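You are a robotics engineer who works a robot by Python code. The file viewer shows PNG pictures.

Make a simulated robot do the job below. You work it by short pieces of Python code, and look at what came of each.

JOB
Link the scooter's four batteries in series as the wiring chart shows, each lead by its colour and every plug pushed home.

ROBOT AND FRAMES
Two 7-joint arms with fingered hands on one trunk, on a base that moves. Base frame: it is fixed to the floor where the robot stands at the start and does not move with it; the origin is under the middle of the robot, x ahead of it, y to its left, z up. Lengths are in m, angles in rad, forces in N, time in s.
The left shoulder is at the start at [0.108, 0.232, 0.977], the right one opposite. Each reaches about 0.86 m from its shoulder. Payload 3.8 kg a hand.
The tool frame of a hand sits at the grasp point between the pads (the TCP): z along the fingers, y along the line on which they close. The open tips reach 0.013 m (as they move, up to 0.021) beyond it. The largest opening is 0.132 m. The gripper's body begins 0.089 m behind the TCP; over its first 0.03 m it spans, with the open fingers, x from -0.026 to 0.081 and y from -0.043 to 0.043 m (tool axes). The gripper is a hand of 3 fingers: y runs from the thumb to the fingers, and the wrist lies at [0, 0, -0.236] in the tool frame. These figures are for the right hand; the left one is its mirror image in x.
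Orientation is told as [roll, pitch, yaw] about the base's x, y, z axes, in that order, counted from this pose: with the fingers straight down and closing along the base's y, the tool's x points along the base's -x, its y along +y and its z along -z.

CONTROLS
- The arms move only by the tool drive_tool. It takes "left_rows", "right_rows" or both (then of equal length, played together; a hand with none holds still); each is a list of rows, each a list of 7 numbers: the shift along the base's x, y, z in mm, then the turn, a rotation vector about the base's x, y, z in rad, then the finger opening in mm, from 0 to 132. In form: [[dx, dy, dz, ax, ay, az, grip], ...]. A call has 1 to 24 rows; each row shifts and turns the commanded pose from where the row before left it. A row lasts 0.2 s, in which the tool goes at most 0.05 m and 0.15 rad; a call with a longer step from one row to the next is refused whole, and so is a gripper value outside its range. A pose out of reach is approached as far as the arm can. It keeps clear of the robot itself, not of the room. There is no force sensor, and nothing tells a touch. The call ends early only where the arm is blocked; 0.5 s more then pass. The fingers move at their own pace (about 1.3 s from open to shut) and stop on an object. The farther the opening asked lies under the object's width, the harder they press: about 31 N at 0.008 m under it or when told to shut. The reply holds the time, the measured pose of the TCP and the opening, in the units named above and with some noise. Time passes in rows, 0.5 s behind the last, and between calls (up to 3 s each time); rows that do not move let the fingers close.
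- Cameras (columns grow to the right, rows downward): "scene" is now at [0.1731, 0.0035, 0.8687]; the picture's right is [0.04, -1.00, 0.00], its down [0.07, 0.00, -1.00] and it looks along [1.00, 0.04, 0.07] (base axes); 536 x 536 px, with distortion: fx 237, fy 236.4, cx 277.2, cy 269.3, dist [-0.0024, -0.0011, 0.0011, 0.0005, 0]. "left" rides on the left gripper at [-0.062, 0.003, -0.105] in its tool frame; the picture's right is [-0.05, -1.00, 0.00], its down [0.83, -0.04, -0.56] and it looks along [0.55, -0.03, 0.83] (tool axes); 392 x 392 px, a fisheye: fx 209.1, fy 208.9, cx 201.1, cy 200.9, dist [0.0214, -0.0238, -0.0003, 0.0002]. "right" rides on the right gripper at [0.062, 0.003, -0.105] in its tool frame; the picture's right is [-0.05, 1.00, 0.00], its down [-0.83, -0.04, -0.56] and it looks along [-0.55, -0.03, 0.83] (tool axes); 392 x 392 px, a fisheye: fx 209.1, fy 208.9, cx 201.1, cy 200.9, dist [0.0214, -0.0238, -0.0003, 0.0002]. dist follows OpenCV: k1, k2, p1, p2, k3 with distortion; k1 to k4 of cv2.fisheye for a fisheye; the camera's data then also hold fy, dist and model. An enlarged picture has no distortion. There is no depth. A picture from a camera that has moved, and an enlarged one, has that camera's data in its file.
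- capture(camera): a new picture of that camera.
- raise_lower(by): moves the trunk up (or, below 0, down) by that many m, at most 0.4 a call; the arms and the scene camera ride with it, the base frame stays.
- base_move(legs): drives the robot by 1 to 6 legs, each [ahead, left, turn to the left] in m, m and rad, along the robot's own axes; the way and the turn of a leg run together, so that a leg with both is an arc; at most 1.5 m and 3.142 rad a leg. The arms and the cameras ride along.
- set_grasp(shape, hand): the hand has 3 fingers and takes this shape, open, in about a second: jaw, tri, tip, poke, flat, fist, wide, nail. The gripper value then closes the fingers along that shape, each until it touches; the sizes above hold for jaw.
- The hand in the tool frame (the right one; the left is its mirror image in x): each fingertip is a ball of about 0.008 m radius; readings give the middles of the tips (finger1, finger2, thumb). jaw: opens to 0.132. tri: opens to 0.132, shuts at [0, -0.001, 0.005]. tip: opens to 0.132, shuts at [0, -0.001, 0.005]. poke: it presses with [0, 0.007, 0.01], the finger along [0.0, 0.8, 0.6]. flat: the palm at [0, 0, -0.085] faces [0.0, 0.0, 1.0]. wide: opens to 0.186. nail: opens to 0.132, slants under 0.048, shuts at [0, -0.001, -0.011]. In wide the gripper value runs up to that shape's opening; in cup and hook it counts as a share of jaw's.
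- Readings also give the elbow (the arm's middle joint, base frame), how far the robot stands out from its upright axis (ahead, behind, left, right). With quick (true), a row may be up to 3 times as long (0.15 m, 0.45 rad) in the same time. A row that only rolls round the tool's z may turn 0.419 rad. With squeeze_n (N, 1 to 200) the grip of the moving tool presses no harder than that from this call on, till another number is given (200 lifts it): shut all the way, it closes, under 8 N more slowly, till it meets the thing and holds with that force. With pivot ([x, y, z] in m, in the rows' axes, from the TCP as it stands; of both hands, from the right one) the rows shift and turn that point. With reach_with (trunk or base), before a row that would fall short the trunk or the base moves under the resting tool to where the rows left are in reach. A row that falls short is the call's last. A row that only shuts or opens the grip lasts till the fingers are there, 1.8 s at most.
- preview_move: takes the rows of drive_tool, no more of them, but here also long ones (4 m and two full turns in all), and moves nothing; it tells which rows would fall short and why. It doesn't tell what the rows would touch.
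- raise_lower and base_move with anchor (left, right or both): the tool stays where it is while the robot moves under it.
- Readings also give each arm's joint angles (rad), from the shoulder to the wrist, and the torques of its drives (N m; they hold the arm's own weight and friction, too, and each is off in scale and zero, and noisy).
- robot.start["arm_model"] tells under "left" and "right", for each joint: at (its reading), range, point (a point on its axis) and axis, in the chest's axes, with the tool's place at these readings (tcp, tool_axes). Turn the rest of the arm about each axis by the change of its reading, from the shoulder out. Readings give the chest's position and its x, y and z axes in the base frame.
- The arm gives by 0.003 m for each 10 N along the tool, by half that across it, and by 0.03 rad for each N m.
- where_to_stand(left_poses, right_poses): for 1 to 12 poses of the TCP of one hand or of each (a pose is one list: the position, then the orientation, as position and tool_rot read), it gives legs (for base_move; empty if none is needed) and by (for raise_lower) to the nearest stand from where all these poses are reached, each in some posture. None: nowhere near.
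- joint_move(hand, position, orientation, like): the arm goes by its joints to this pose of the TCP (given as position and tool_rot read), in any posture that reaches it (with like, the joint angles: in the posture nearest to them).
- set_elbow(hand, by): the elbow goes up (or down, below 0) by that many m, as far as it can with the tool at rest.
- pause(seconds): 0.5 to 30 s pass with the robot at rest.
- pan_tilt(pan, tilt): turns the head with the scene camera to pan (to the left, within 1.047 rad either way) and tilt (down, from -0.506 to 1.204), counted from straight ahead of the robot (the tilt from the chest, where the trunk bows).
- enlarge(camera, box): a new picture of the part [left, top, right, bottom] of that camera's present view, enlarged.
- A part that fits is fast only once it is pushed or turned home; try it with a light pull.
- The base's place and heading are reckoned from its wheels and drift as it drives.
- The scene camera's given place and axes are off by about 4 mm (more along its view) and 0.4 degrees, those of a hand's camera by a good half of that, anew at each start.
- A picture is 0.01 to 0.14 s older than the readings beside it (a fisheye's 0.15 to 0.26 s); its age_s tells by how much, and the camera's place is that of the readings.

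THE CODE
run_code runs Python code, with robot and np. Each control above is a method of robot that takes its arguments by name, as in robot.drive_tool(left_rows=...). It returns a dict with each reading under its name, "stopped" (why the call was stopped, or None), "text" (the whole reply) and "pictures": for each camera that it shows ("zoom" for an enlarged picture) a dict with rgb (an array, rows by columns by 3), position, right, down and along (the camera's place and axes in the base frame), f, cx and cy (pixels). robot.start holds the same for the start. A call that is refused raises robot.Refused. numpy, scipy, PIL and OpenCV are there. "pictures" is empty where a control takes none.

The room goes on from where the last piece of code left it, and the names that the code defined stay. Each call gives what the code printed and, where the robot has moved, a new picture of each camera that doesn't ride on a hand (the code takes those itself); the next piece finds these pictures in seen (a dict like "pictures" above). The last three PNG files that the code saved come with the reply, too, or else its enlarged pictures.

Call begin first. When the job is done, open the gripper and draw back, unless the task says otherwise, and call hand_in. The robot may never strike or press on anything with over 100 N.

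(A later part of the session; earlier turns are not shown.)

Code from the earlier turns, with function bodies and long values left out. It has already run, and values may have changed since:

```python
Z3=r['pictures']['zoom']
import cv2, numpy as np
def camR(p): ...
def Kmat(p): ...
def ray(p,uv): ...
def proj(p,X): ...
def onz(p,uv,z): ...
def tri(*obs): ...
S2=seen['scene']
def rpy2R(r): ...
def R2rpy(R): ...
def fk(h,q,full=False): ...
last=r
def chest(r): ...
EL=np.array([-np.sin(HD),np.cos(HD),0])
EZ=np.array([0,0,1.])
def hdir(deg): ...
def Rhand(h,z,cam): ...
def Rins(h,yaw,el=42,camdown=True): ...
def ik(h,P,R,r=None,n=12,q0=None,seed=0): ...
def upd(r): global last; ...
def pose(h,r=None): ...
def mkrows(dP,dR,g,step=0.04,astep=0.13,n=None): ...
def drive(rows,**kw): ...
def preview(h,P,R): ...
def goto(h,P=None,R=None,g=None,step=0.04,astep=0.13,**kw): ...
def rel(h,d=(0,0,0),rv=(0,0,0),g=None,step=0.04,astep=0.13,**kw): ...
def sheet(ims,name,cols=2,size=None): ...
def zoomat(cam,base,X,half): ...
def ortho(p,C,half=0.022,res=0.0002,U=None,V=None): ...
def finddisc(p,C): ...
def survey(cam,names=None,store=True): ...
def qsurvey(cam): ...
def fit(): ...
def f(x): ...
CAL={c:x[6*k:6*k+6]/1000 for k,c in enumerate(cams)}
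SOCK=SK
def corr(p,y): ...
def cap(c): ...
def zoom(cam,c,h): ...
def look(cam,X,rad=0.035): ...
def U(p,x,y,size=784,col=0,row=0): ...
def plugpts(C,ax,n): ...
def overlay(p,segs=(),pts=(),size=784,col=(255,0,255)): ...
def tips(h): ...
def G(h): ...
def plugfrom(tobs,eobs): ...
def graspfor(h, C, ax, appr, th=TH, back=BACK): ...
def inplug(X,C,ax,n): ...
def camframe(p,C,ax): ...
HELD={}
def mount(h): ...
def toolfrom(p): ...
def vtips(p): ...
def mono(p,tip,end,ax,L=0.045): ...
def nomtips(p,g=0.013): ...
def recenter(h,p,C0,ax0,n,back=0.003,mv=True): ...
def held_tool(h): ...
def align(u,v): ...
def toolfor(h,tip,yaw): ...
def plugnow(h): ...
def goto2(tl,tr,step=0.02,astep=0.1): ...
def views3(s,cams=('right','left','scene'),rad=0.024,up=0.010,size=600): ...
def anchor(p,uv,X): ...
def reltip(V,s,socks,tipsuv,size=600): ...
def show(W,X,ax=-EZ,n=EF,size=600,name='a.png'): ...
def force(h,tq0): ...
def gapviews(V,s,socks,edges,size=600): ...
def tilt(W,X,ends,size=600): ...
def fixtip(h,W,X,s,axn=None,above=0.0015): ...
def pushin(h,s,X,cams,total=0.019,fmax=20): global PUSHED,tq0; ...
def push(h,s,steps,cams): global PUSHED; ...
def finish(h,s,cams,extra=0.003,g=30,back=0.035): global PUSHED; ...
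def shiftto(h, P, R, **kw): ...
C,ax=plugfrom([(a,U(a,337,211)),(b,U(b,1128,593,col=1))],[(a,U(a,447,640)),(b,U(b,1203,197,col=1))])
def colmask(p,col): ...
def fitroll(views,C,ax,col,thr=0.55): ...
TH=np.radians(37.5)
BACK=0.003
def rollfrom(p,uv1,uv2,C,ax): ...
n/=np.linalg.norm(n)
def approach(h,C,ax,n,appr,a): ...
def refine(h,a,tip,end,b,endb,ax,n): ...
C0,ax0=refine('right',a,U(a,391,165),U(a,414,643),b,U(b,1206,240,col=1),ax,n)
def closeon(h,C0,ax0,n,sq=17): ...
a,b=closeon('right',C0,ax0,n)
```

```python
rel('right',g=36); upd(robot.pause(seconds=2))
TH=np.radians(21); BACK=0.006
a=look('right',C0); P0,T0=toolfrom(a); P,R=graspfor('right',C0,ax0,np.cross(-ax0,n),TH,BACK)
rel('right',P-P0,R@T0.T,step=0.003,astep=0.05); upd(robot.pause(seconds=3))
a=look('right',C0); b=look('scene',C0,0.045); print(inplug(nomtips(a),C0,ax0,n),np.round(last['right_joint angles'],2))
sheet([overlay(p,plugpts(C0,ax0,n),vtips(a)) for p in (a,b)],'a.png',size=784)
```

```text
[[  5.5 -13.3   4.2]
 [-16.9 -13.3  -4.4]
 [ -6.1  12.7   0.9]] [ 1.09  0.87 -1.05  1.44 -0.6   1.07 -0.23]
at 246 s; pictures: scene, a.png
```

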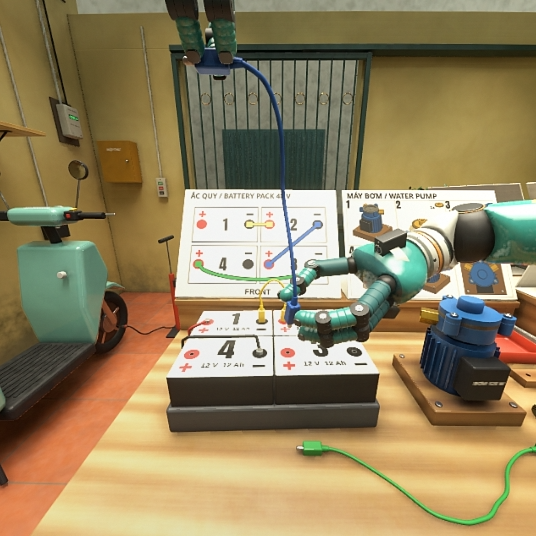

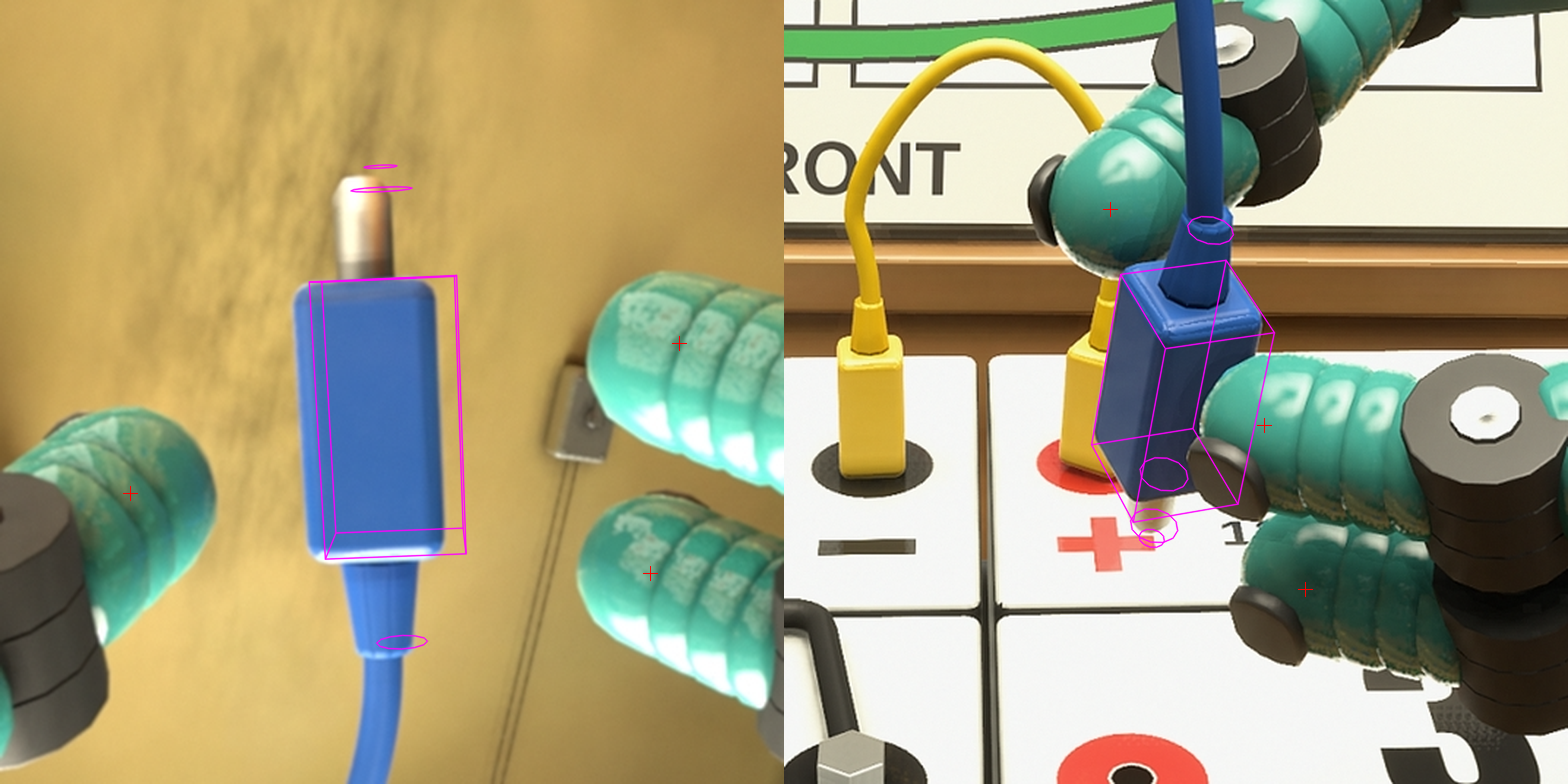

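```python
C0,ax0=refine('right',a,U(a,360,177),U(a,383,652),b,U(b,1209,218,col=1),ax0,n)
recenter('right',a,C0,ax0,n,BACK)
def closeon(h,C0,ax0,n,sq=17):
    a0=look(h,C0); rel(h,g=0,squeeze_n=4); rel(h); upd(robot.pause(seconds=1)); print(last[h+'_opening'],last[h+'_fingertips']); a1=look(h,C0)
    rel(h,g=0,squeeze_n=sq); upd(robot.pause(seconds=2)); print(last[h+'_opening'],last[h+'_fingertips'])
    a=look(h,C0); b=look('scene',C0,0.045)
    sheet([overlay(p,plugpts(C0,ax0,n),vtips(a) if p is not a0 else ()) for p in (a,b,a0,a1)],'a.png',size=784); return a,b
a,b=closeon('right',C0,ax0,n)
```

```text
depth diff tri-mono mm -0.26
[[  6.4 -15.1   3.7]
 [-16.  -15.2  -4.9]
 [ -5.3  10.8   0.4]]
shift mm [ 1.9 -0.1  1.6]
0.0087 [[0.0118, 0.0119, 0.0054], [-0.0121, 0.0089, 0.0049], [-0.0005, -0.015, 0.0044]]
0.0084 [[0.0118, 0.0109, 0.0053], [-0.0117, 0.0083, 0.0046], [-0.0003, -0.014, 0.0041]]
at 253 s; pictures: scene, a.png
```

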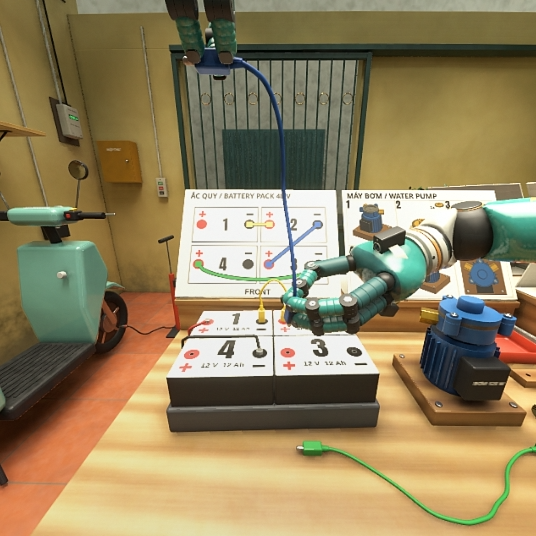

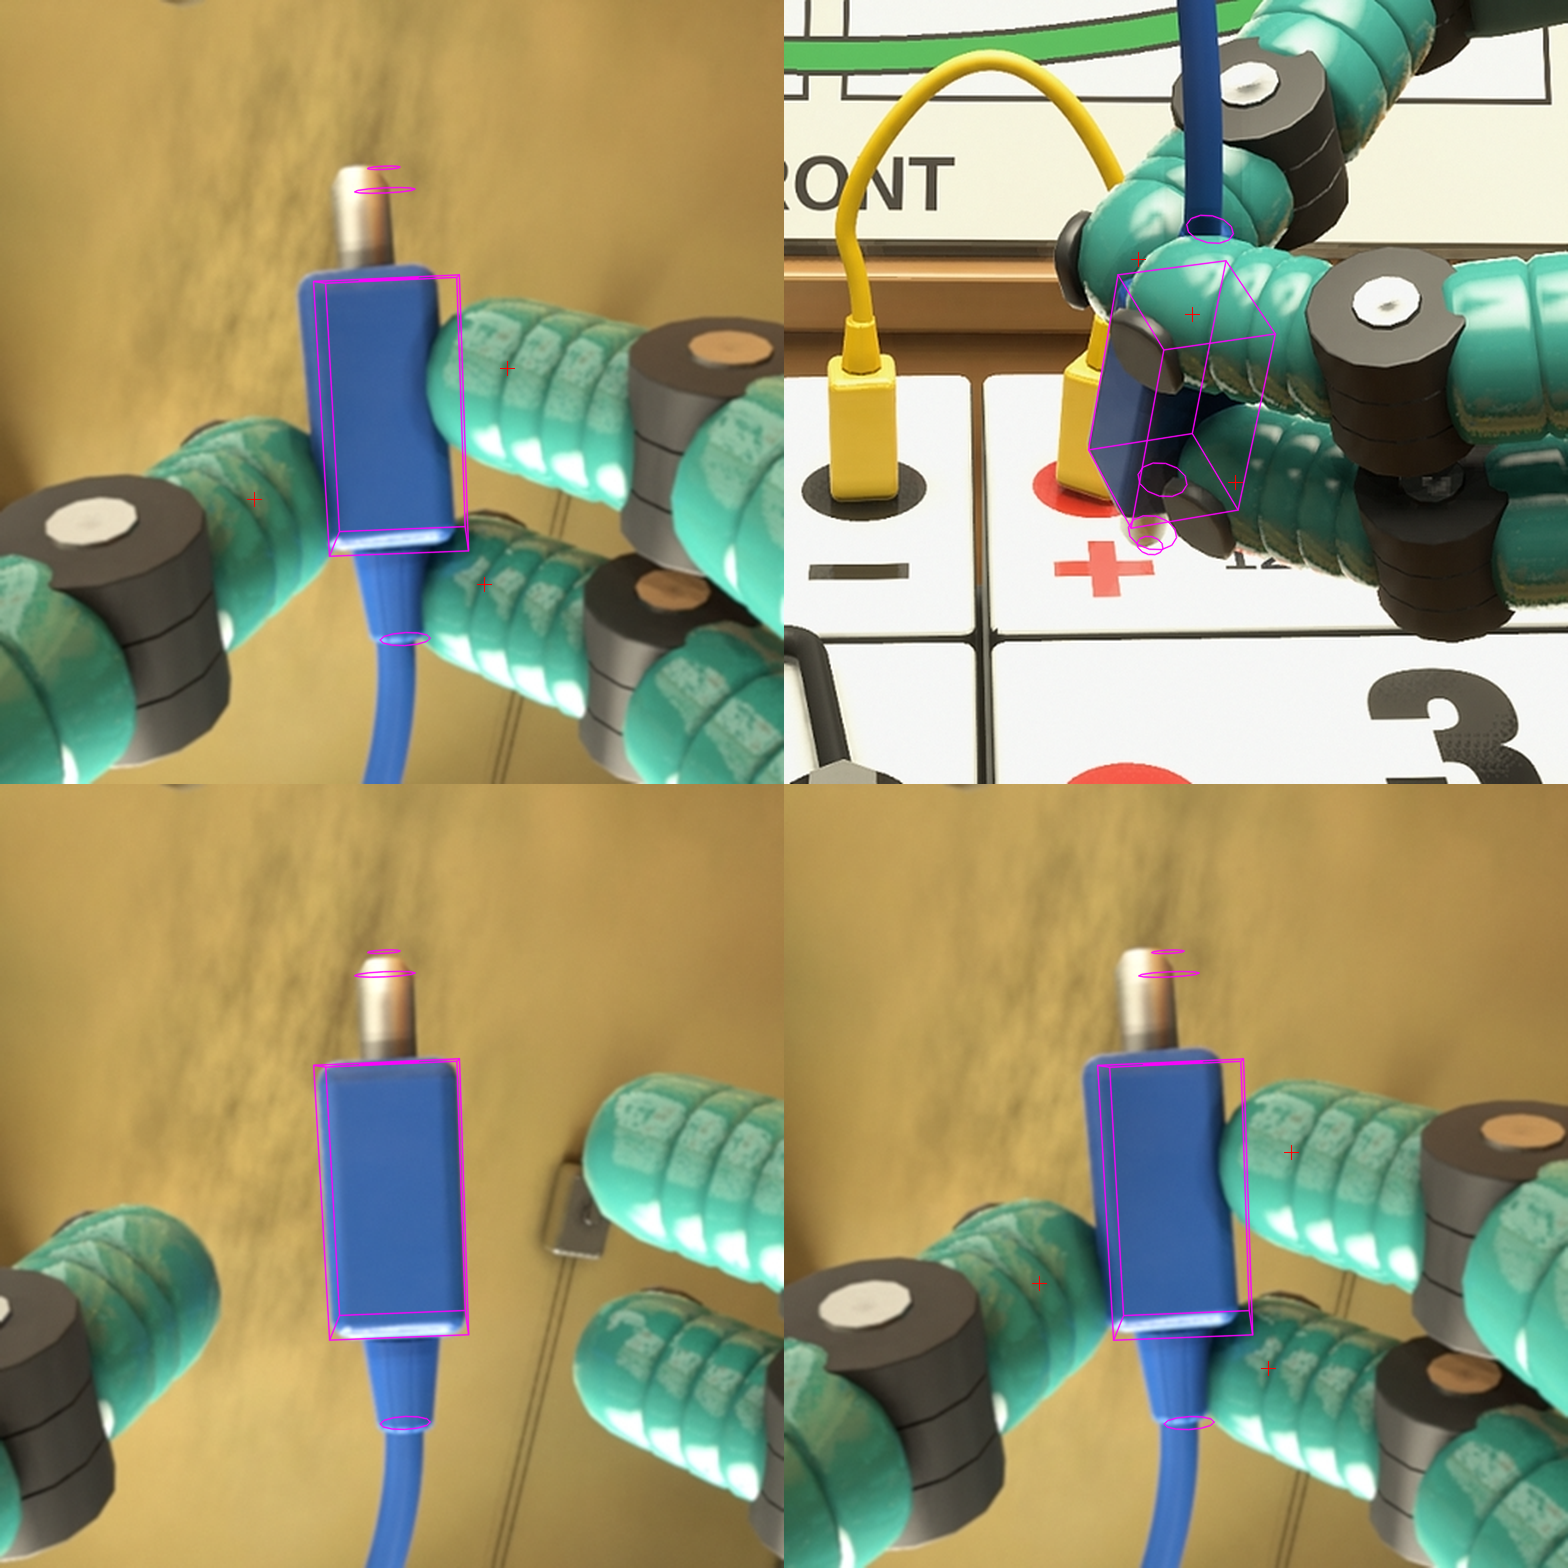

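```python
C1,ax1=mono(a,U(a,359,168),U(a,398,638),ax0); HELD['right']=camframe(a,C1,ax1); print(held_tool('right'))
RL=Rhand('left',-EZ,EL)
goto2(([0.74,-0.01,1.17],RL),toolfor('right',[0.745,-0.14,1.0],85),step=0.012)
goto2(([0.745,0.01,1.08],RL),toolfor('right',[0.745,-0.14,1.05],80),step=0.012)
goto('left',[0.745,-0.005,0.97],step=0.012)
s1=cap('scene')
rel('left',g=30); rel('left',[0,0.03,0.04],step=0.02); upd(robot.pause(seconds=5))
sheet([s1,cap('left')],'a.png',size=700)
```

```text
(array([ 0.0073, -0.0013,  0.0066]), array([ 0.9343, -0.0317,  0.355 ]))
left at [ 0.7397 -0.0117  1.1677] err mm [-0.3 -1.7 -2.3] deg [-0.2 -0.1  0.3] q [ 2.13  0.95 -1.45  1.62 -1.06  1.65  1.13] open 0.0086
right at [ 0.7433 -0.1445  1.032 ] err mm [-0.  -1.2  0.3] deg [-0.   0.   0.5] q [ 1.2   1.16 -1.14  1.87 -0.61  0.58  0.38] open 0.0083
left at [0.7431 0.011  1.0823] err mm [-1.9  1.   2.3] deg [ 0.   0.4 -0.2] q [ 2.    1.01 -1.53  1.77 -1.16  1.49  1.14] open 0.0086
right at [ 0.7423 -0.1413  1.0825] err mm [-0.7  1.9  0.8] deg [-0.1  0.  -0.1] q [ 1.33  1.26 -1.2   1.99 -0.64  0.46  0.57] open 0.0083
left at [ 0.7466 -0.0054  0.9695] err mm [ 1.6 -0.4 -0.5] deg [-0.   0.  -0.1] q [ 1.84  0.9  -1.63  1.8  -1.34  1.29  1.22] open 0.0086
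at 269 s; pictures: scene, a.png
```

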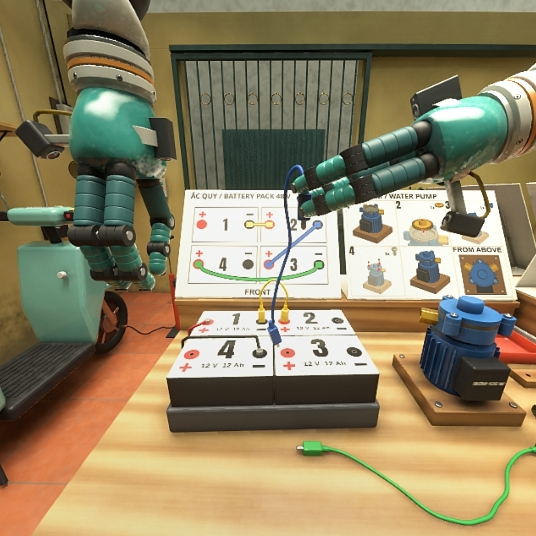

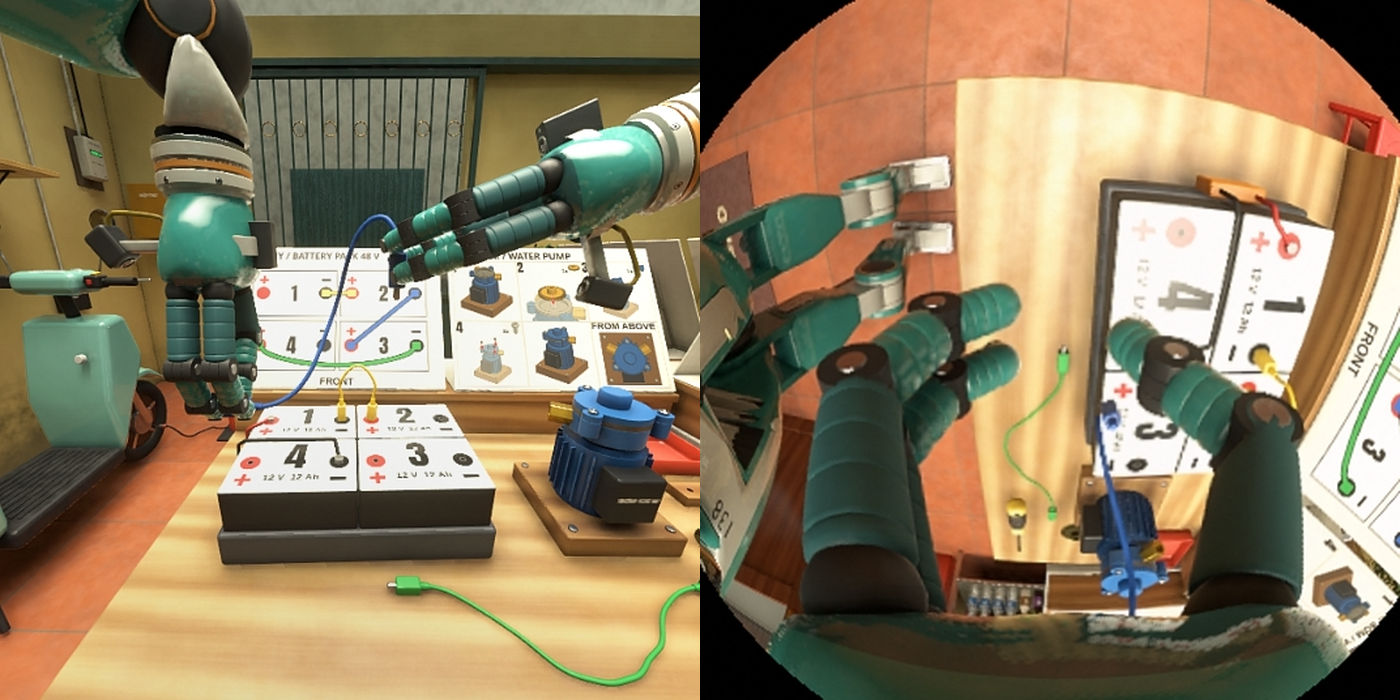

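```python
s=corr(seen['scene'],CAL['scene']); pl=cap('left'); X,e=tri((s,(275,335)),(pl,U(pl,1110,415,700,col=1))); print(X,e)
d=np.array([-0.035,0,0.04]); rel('right',d,step=0.006); X=X+d
R=Rins('left',-85,25); goto('left',X-0.075*R[:,2],R,g=40,step=0.02); upd(robot.pause(seconds=4))
a=look('left',X); b=look('scene',X); sheet([a,b],'a.png',size=784)
```

```text
[ 0.7771 -0.1084  0.903 ] [0.0032 0.0032]
left at [ 0.7422 -0.0388  0.9774] err mm [-0.6  1.6  2.7] deg [0.1 0.2 0.3] q [ 1.06  1.21 -1.13  1.89 -0.7   0.59  0.32] open 0.0403
at 282 s; pictures: scene, a.png
```

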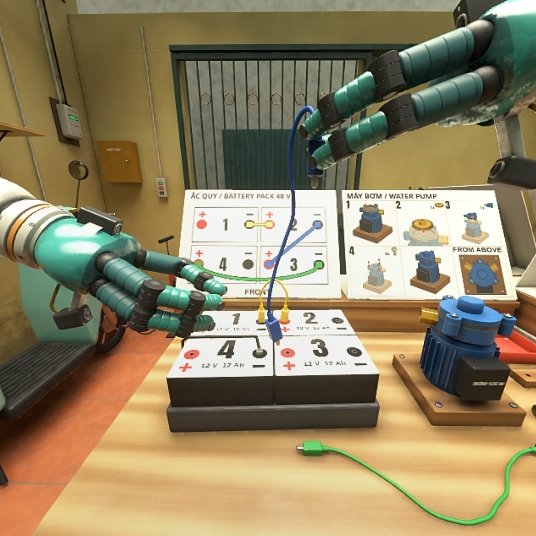

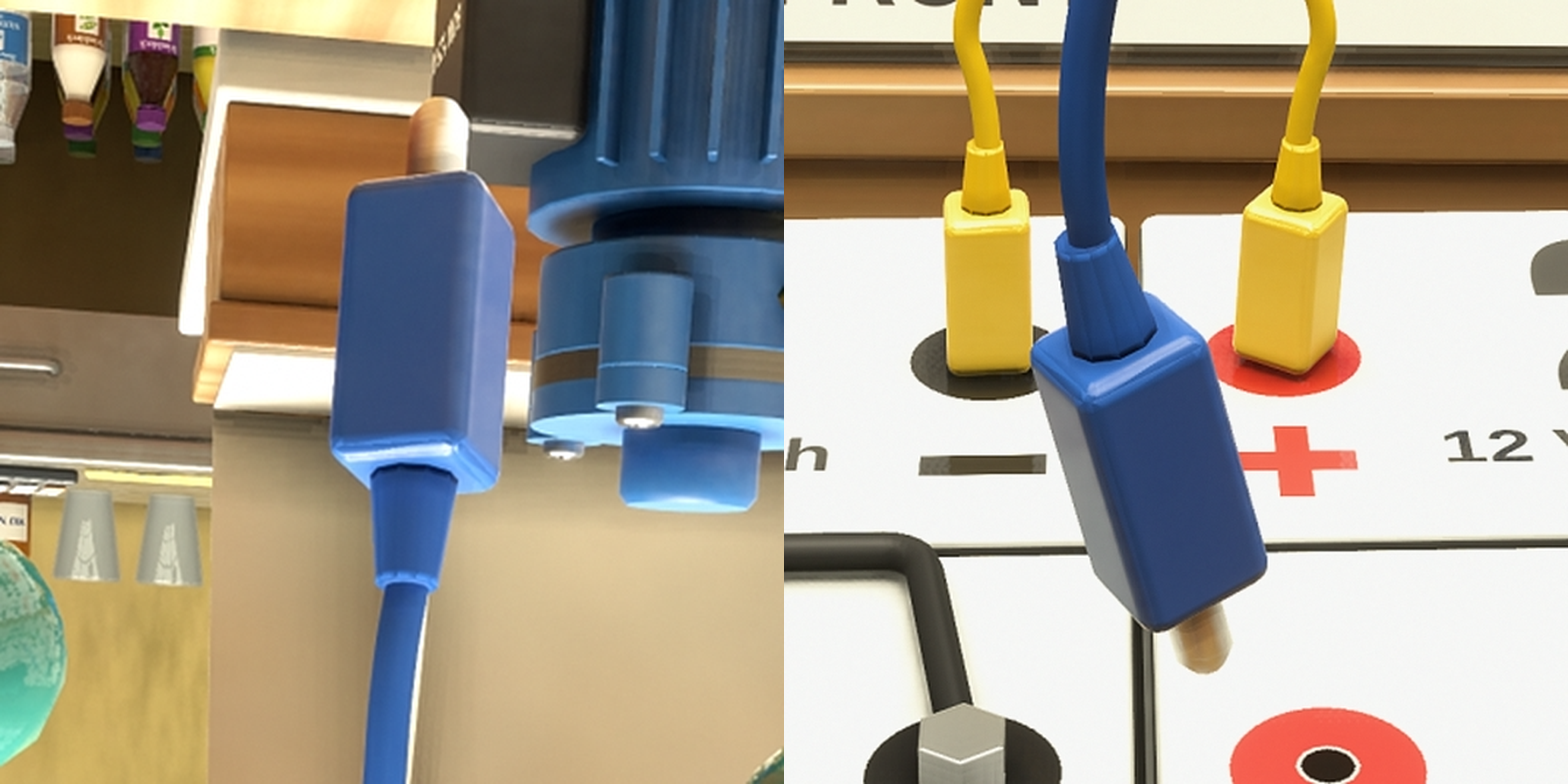

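```python
C,ax=plugfrom([(a,U(a,440,103)),(b,U(b,1209,663,col=1))],[(a,U(a,407,583)),(b,U(b,1087,240,col=1))])
e=rollfrom(b,U(b,1203,345,col=1),U(b,1087,400,col=1),C,ax)
e2=rollfrom(b,U(b,1087,400,col=1),U(b,1035,342,col=1),C,ax)
e3=rollfrom(a,U(a,333,441),U(a,463,436),C,ax)
n=(np.cross(e,-ax)+e2+e3)/3; n-=ax*(n@ax); n/=np.linalg.norm(n); print(n)
sheet([overlay(p,plugpts(C,ax,n)) for p in (a,b)],'a.png',size=784)
P,R=graspfor('left',C,ax,np.cross(ax,n),TH,BACK); print(P,R[:,2],preview('left',P,R)['text'])
```

```text
tip [ 0.7447 -0.1119  0.914 ] [0.6 0.6] end [ 0.7437 -0.101   0.9578] [0.7 0.7] len 45.1 ax [ 0.0239 -0.2412 -0.9702]
edge 11.1 [-0.3273  0.9151 -0.2355] yaw 115.2
edge 12.0 [ 0.9447  0.3228 -0.057 ] yaw 24.4
edge 12.0 [ 0.9487  0.3114 -0.0541] yaw 23.7
[ 0.9461  0.3191 -0.0561]
[ 0.7425 -0.1003  0.9424] [ 0.3102 -0.9421 -0.1276] every row is in reach
left fingertips at the last pose, as now bent (base frame): [[0.717, -0.113, 0.931], [0.719, -0.115, 0.955], [0.771, -0.095, 0.94]]
at 282 s; pictures: scene, a.png
```

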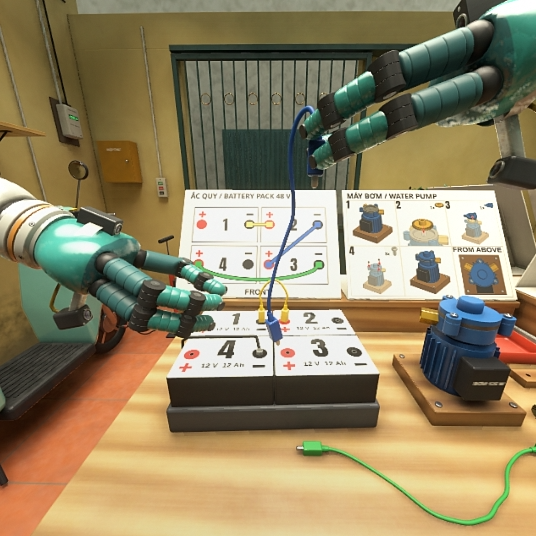

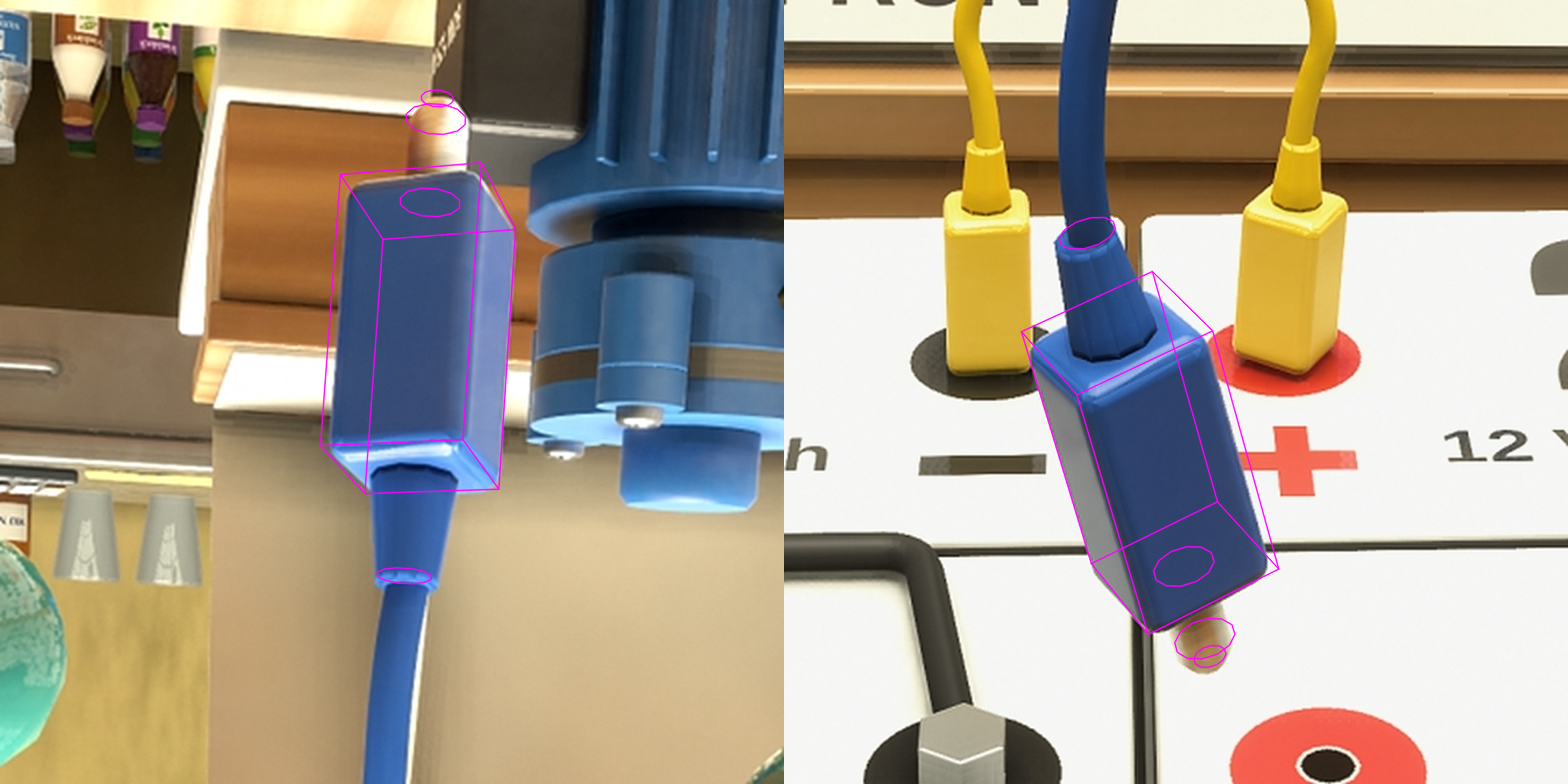

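```python
a,b=approach('left',C,ax,n,np.cross(ax,n),a)
```

```text
[[-15.9 -12.8   5.3]
 [  6.5 -12.7  -3.4]
 [ -5.1  13.3   0. ]] [ 0.7   0.96 -1.    1.98 -0.67  0.08  0.12]
at 286 s; pictures: scene, a.png
```

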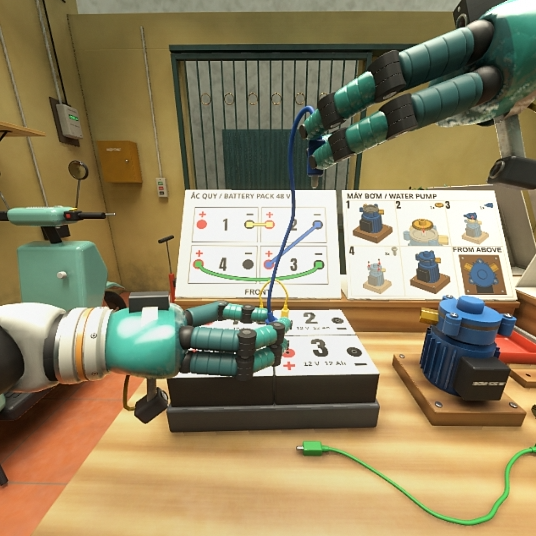

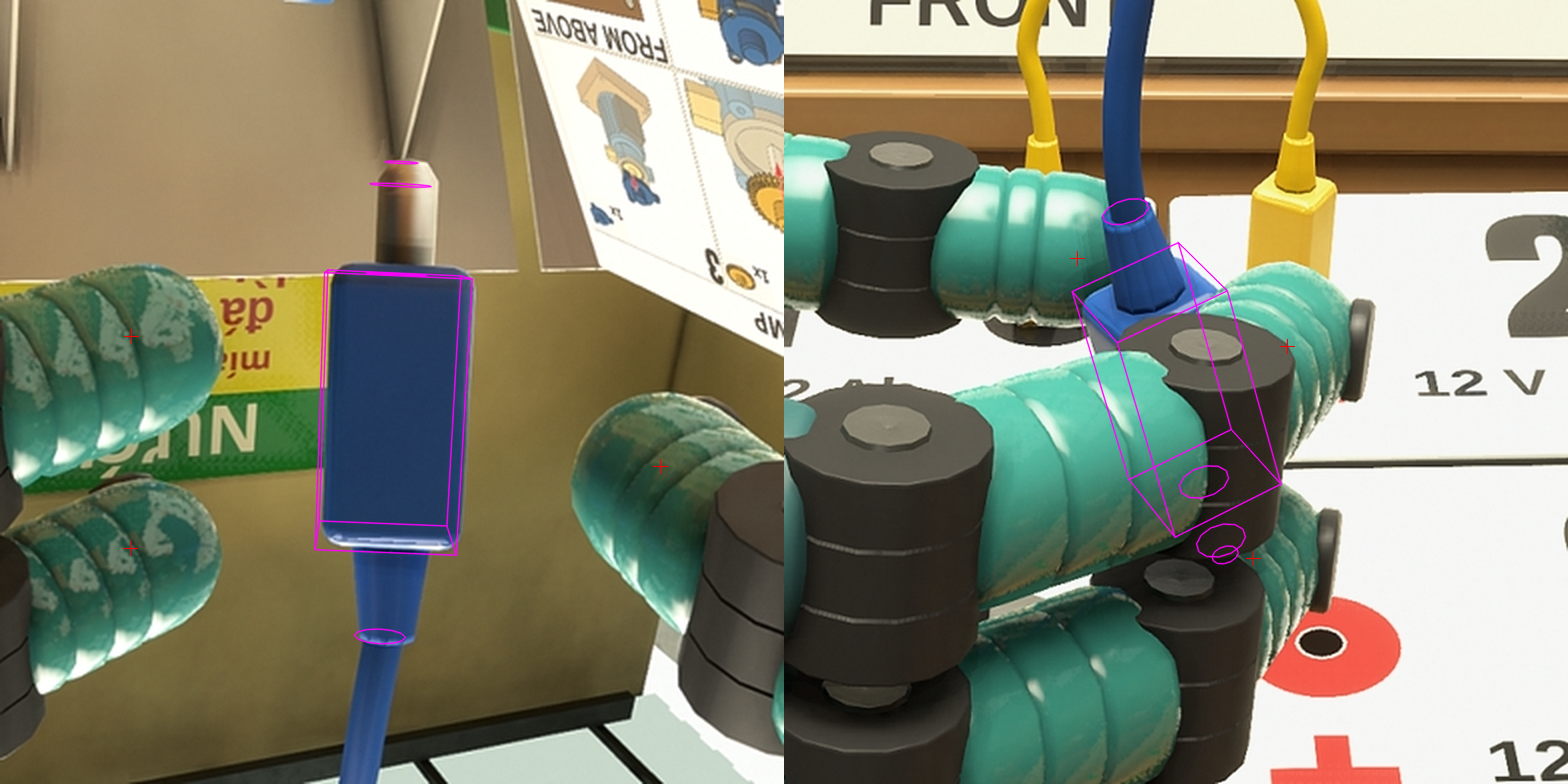

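```python
C0,ax0=refine('left',a,U(a,409,161),U(a,386,638),b,U(b,1129,216,col=1),ax,n)
recenter('left',a,C0,ax0,n,BACK)
a,b=closeon('left',C0,ax0,n)
```

```text
depth diff tri-mono mm 0.89
[[-15.9 -13.4   5.7]
 [  6.5 -13.4  -2.9]
 [ -5.1  12.6   0.5]]
shift mm [-0.1  1.7  0.9]
0.0068 [[-0.0124, 0.0142, 0.0047], [0.0114, 0.0109, 0.0046], [-0.0007, -0.0123, 0.0039]]
0.0068 [[-0.0119, 0.0138, 0.0045], [0.0122, 0.0096, 0.006], [-0.0001, -0.011, 0.0036]]
at 293 s; pictures: scene, a.png
```

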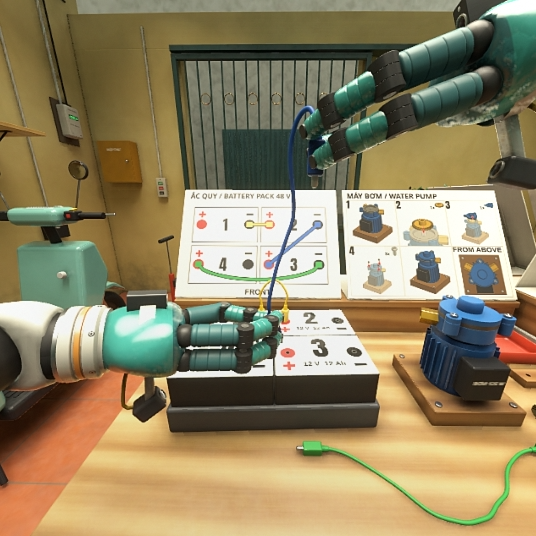

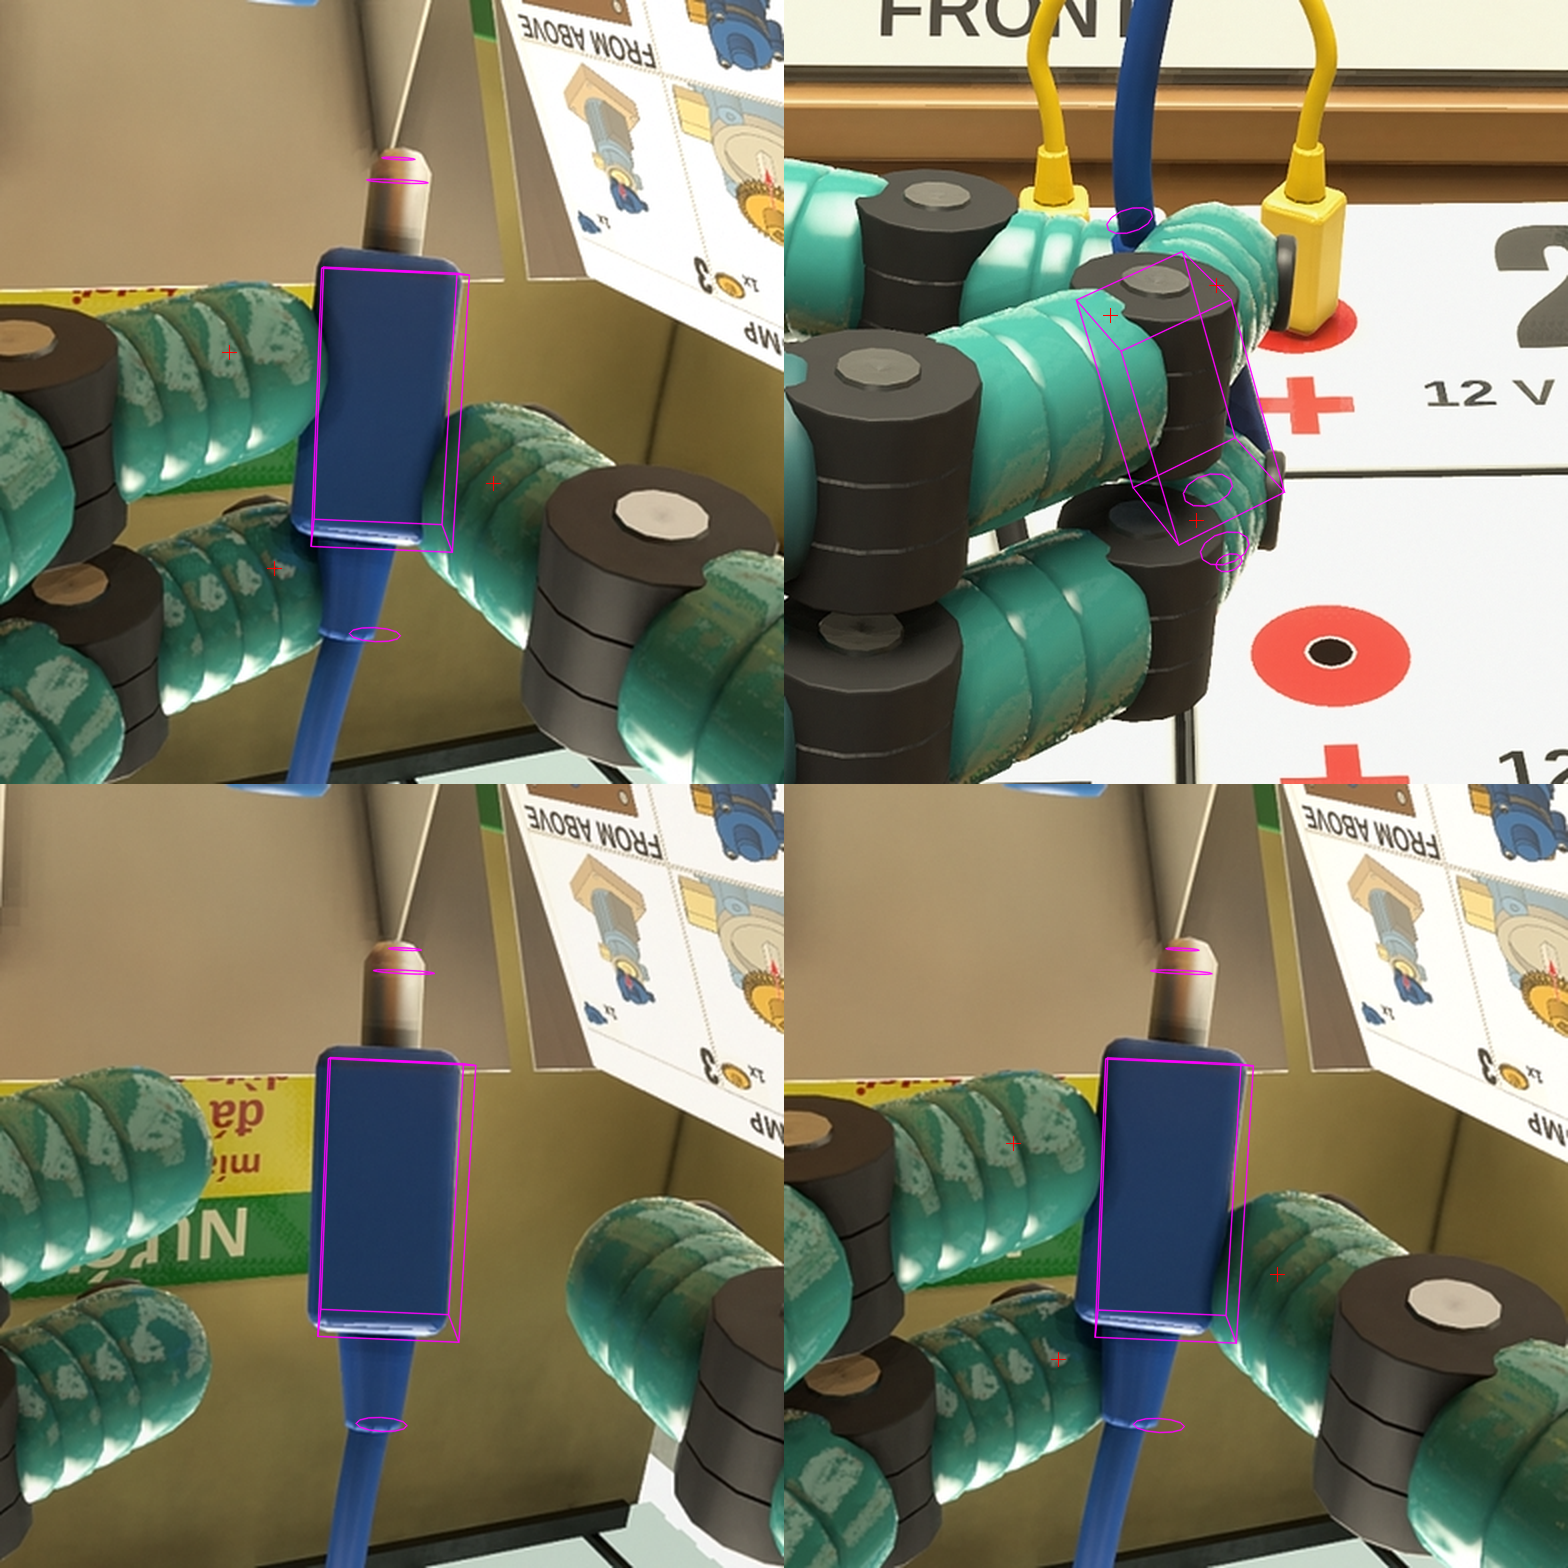

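```python
C1,ax1=mono(a,U(a,402,150),U(a,348,635),ax0); HELD['left']=camframe(a,C1,ax1); print(held_tool('left'))
S2c=corr(S2,CAL['scene']); Z3c=corr(Z3,CAL['scene'])
print('top',tri((Z3c,(258,44)),(S2c,(477,211))))
print('outlet',tri((Z3c,(197,76)),(S2c,(422,228))))
print('left bolt',tri((Z3c,(229,60)),(S2c,(453,226))))
print('box',tri((Z3c,(245,130)),(S2c,(462,277))))
print('base FL',tri((Z3c,(198,192)),(S2c,(417,314))))
for h,s,y in [('right','m2',30),('right','m2',40),('left','p3',-45)]:
    P,R=toolfor(h,SOCK[s]-EZ*0.01,y); t,M=mount(h); print(P,'cam',P+R@t,'wrist',P-0.236*R[:,2],preview(h,P,R)['text'].split('\n')[0])
```

```text
(array([-0.0069,  0.0005,  0.0058]), array([-0.9322, -0.0623,  0.3567]))
top (array([ 0.8295, -0.4363,  0.9203]), array([0.0001, 0.0001]))
outlet (array([ 0.8695, -0.3857,  0.8744]), array([0.0003, 0.0003]))
left bolt (array([ 0.8106, -0.3895,  0.9063]), array([0.0018, 0.0018]))
box (array([ 0.7673, -0.4005,  0.8377]), array([0.0005, 0.0005]))
base FL (array([ 0.7669, -0.3536,  0.7622]), array([0.0001, 0.0001]))
[ 0.9149 -0.2497  0.862 ] cam [ 0.8044 -0.2958  0.8424] wrist [ 0.7157 -0.3445  0.9458] every row is in reach
[ 0.915  -0.2504  0.862 ] cam [ 0.8142 -0.3149  0.8424] wrist [ 0.7353 -0.3783  0.9458] every row is in reach
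[ 0.8252 -0.1321  0.8613] cam [ 0.7455 -0.0415  0.8397] wrist [0.6911 0.0429 0.9454] every row is in reach
at 293 s; pictures: scene
```

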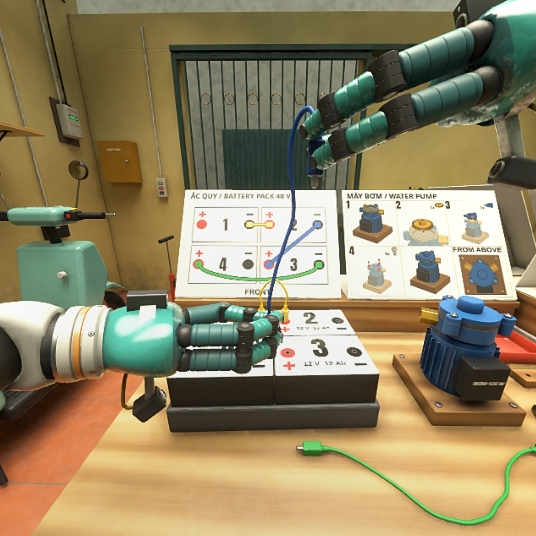

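```python
goto2(toolfor('left',[0.75,-0.07,0.96],-58),toolfor('right',[0.77,-0.18,1.03],60),step=0.015)
goto2(toolfor('left',SOCK['p3']+EZ*0.09,-50),toolfor('right',SOCK['m2']+EZ*0.13,32),step=0.015)
goto2(toolfor('left',SOCK['p3']+EZ*0.08,-50),toolfor('right',SOCK['m2']+EZ*0.04,32),step=0.015)
upd(robot.pan_tilt(pan=-0.1,tilt=0.45))
sheet([cap('left'),cap('right')],'a.png',size=784)
```

```text
left at [ 0.7505 -0.0656  0.9913] err mm [0.8 1.3 0.3] deg [-0.1  0.1  0.1] q [ 1.35  1.27 -1.57  2.21 -0.32 -0.22  0.24] open 0.0068
right at [ 0.7696 -0.1808  1.0608] err mm [ 2.5  1.5 -0.9] deg [ 0.3 -0.1  0. ] q [ 1.61  1.37 -1.66  2.15 -0.83 -0.04  0.88] open 0.0083
left at [ 0.8236 -0.1327  0.9609] err mm [-1.9 -0.7 -0.4] deg [-0.3 -0.1 -0.1] q [ 1.4   0.96 -1.6   1.94 -0.22 -0.38  0.23] open 0.0067
right at [ 0.914  -0.2513  1.004 ] err mm [-0.9 -1.4  2. ] deg [-0.2 -0.1 -0.5] q [ 1.77  1.08 -2.01  1.81 -0.42 -0.45  0.78] open 0.0083
left at [ 0.8253 -0.132   0.9513] err mm [-0.2 -0.   0. ] deg [ 0.3 -0.1 -0. ] q [ 1.39  0.95 -1.6   1.92 -0.24 -0.38  0.22] open 0.0068
right at [ 0.9145 -0.2503  0.9119] err mm [-0.4 -0.4 -0.1] deg [-0.2 -0.1  0.1] q [ 1.52  0.98 -1.92  1.67 -0.64 -0.49  0.86] open 0.0083
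at 300 s; pictures: scene, a.png
```

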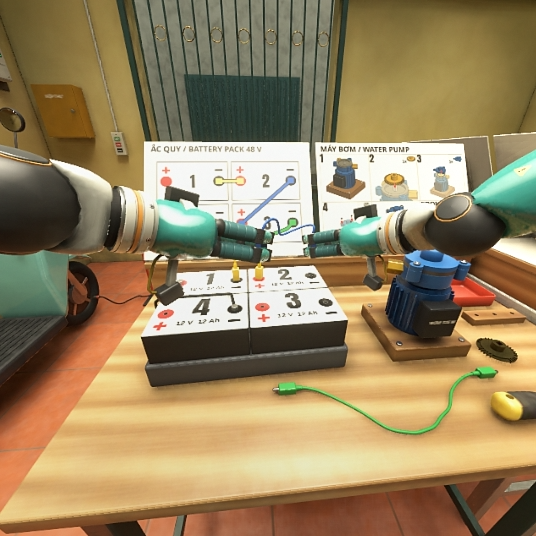

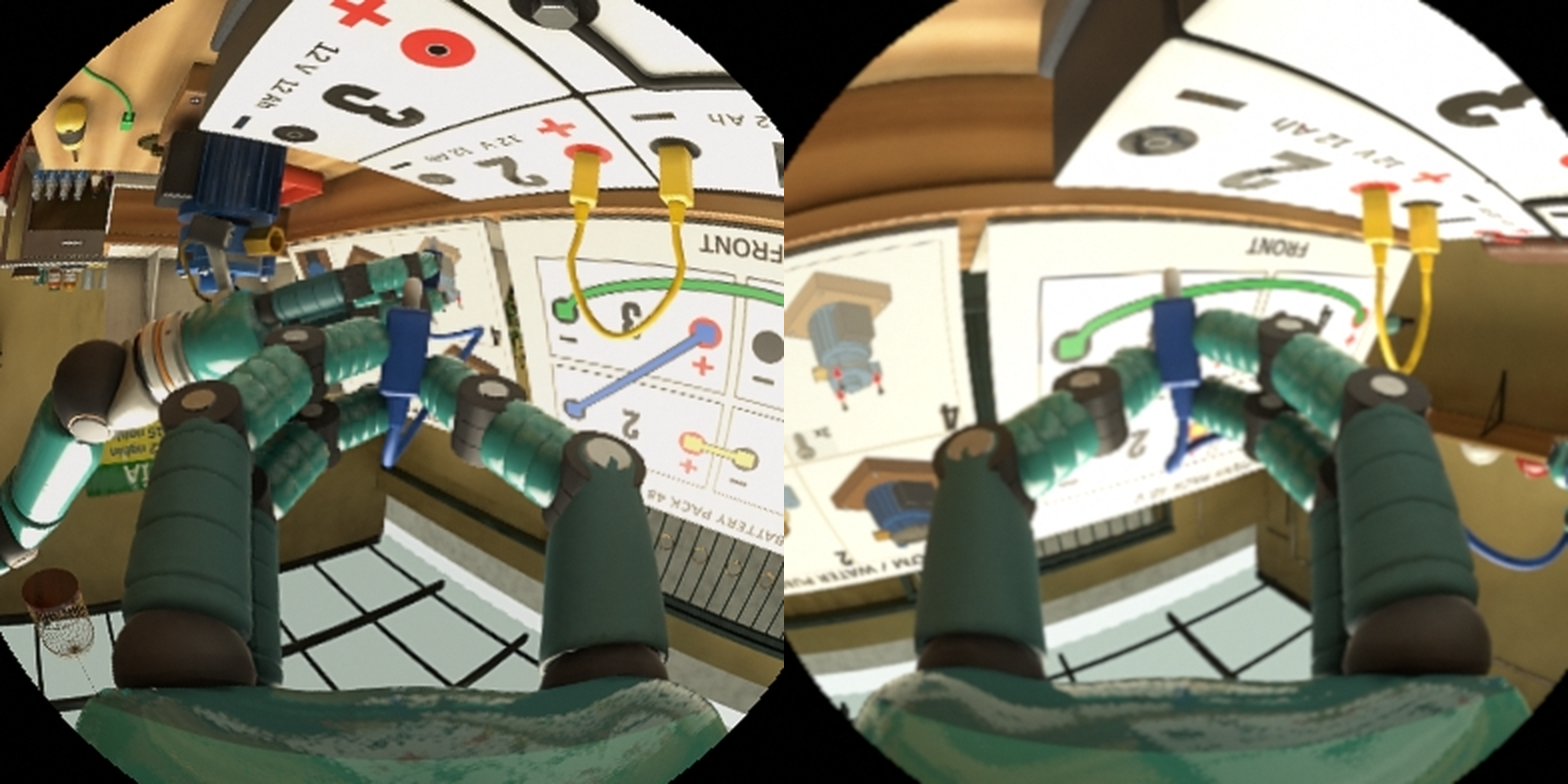

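```python
goto2(toolfor('left',SOCK['p3']+EZ*0.075,-50),toolfor('right',SOCK['m2']+EZ*0.007,32),step=0.008)
upd(robot.pause(seconds=0.5))
V=views3('m2',('right','left','scene'),rad=0.032,up=0.022)
```

```text
left at [ 0.8265 -0.1313  0.946 ] err mm [ 1.   0.7 -0.3] deg [-0.3 -0.1 -0.1] q [ 1.37  0.94 -1.58  1.91 -0.26 -0.37  0.23] open 0.0068
right at [ 0.915  -0.2495  0.8794] err mm [0.1 0.4 0.4] deg [ 0.2 -0.1 -0. ] q [ 1.43  0.94 -1.89  1.59 -0.75 -0.5   0.93] open 0.0083
at 302 s; pictures: scene, a.png
```

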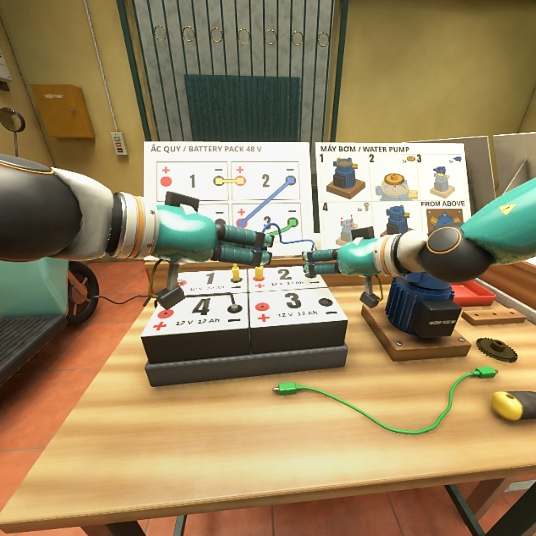

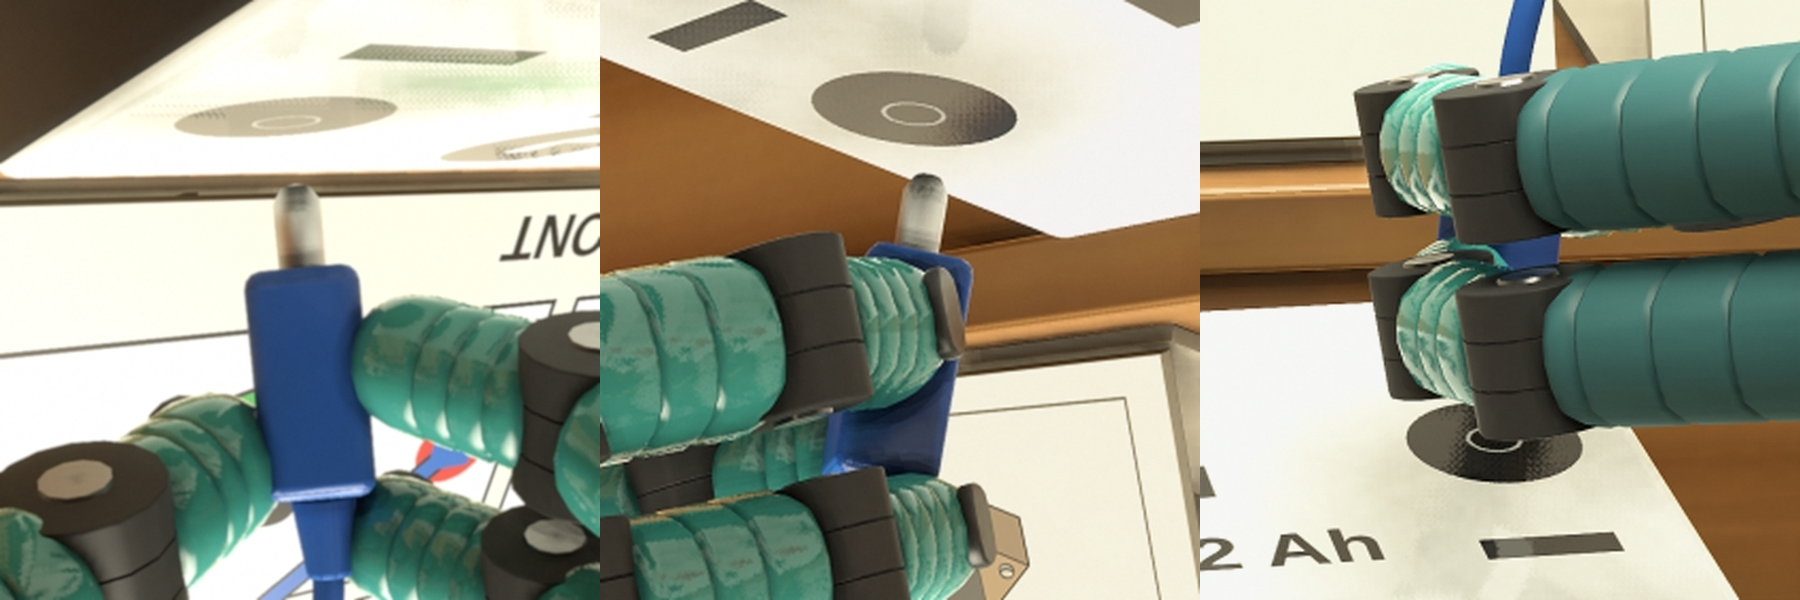

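```python
W,X=reltip(V[:2],'m2',[(286,122),(911,113)],[(295,186),(927,179)])
def tiltlines(W,lines,size=600):
    N=[]
    for i,(p,(u1,u2)) in enumerate(zip(W,lines)):
        nn=np.cross(ray(p,U(p,*u1,size,col=i))[1],ray(p,U(p,*u2,size,col=i))[1]); N.append(nn/np.linalg.norm(nn))
    a_=np.cross(*N); a_/=np.linalg.norm(a_); a_*=-np.sign(a_[2]); print('axis',a_); return a_
axn=tiltlines(W,[((295,186),(330,577)),((971,275),(939,465))])
show(W,X,axn,hdir(32))
```

```text
tip rel socket mm [2.42 1.47 6.63] res [0.14 0.14]
axis [ 0.0422  0.0146 -0.999 ]
at 302 s; pictures: a.png
```

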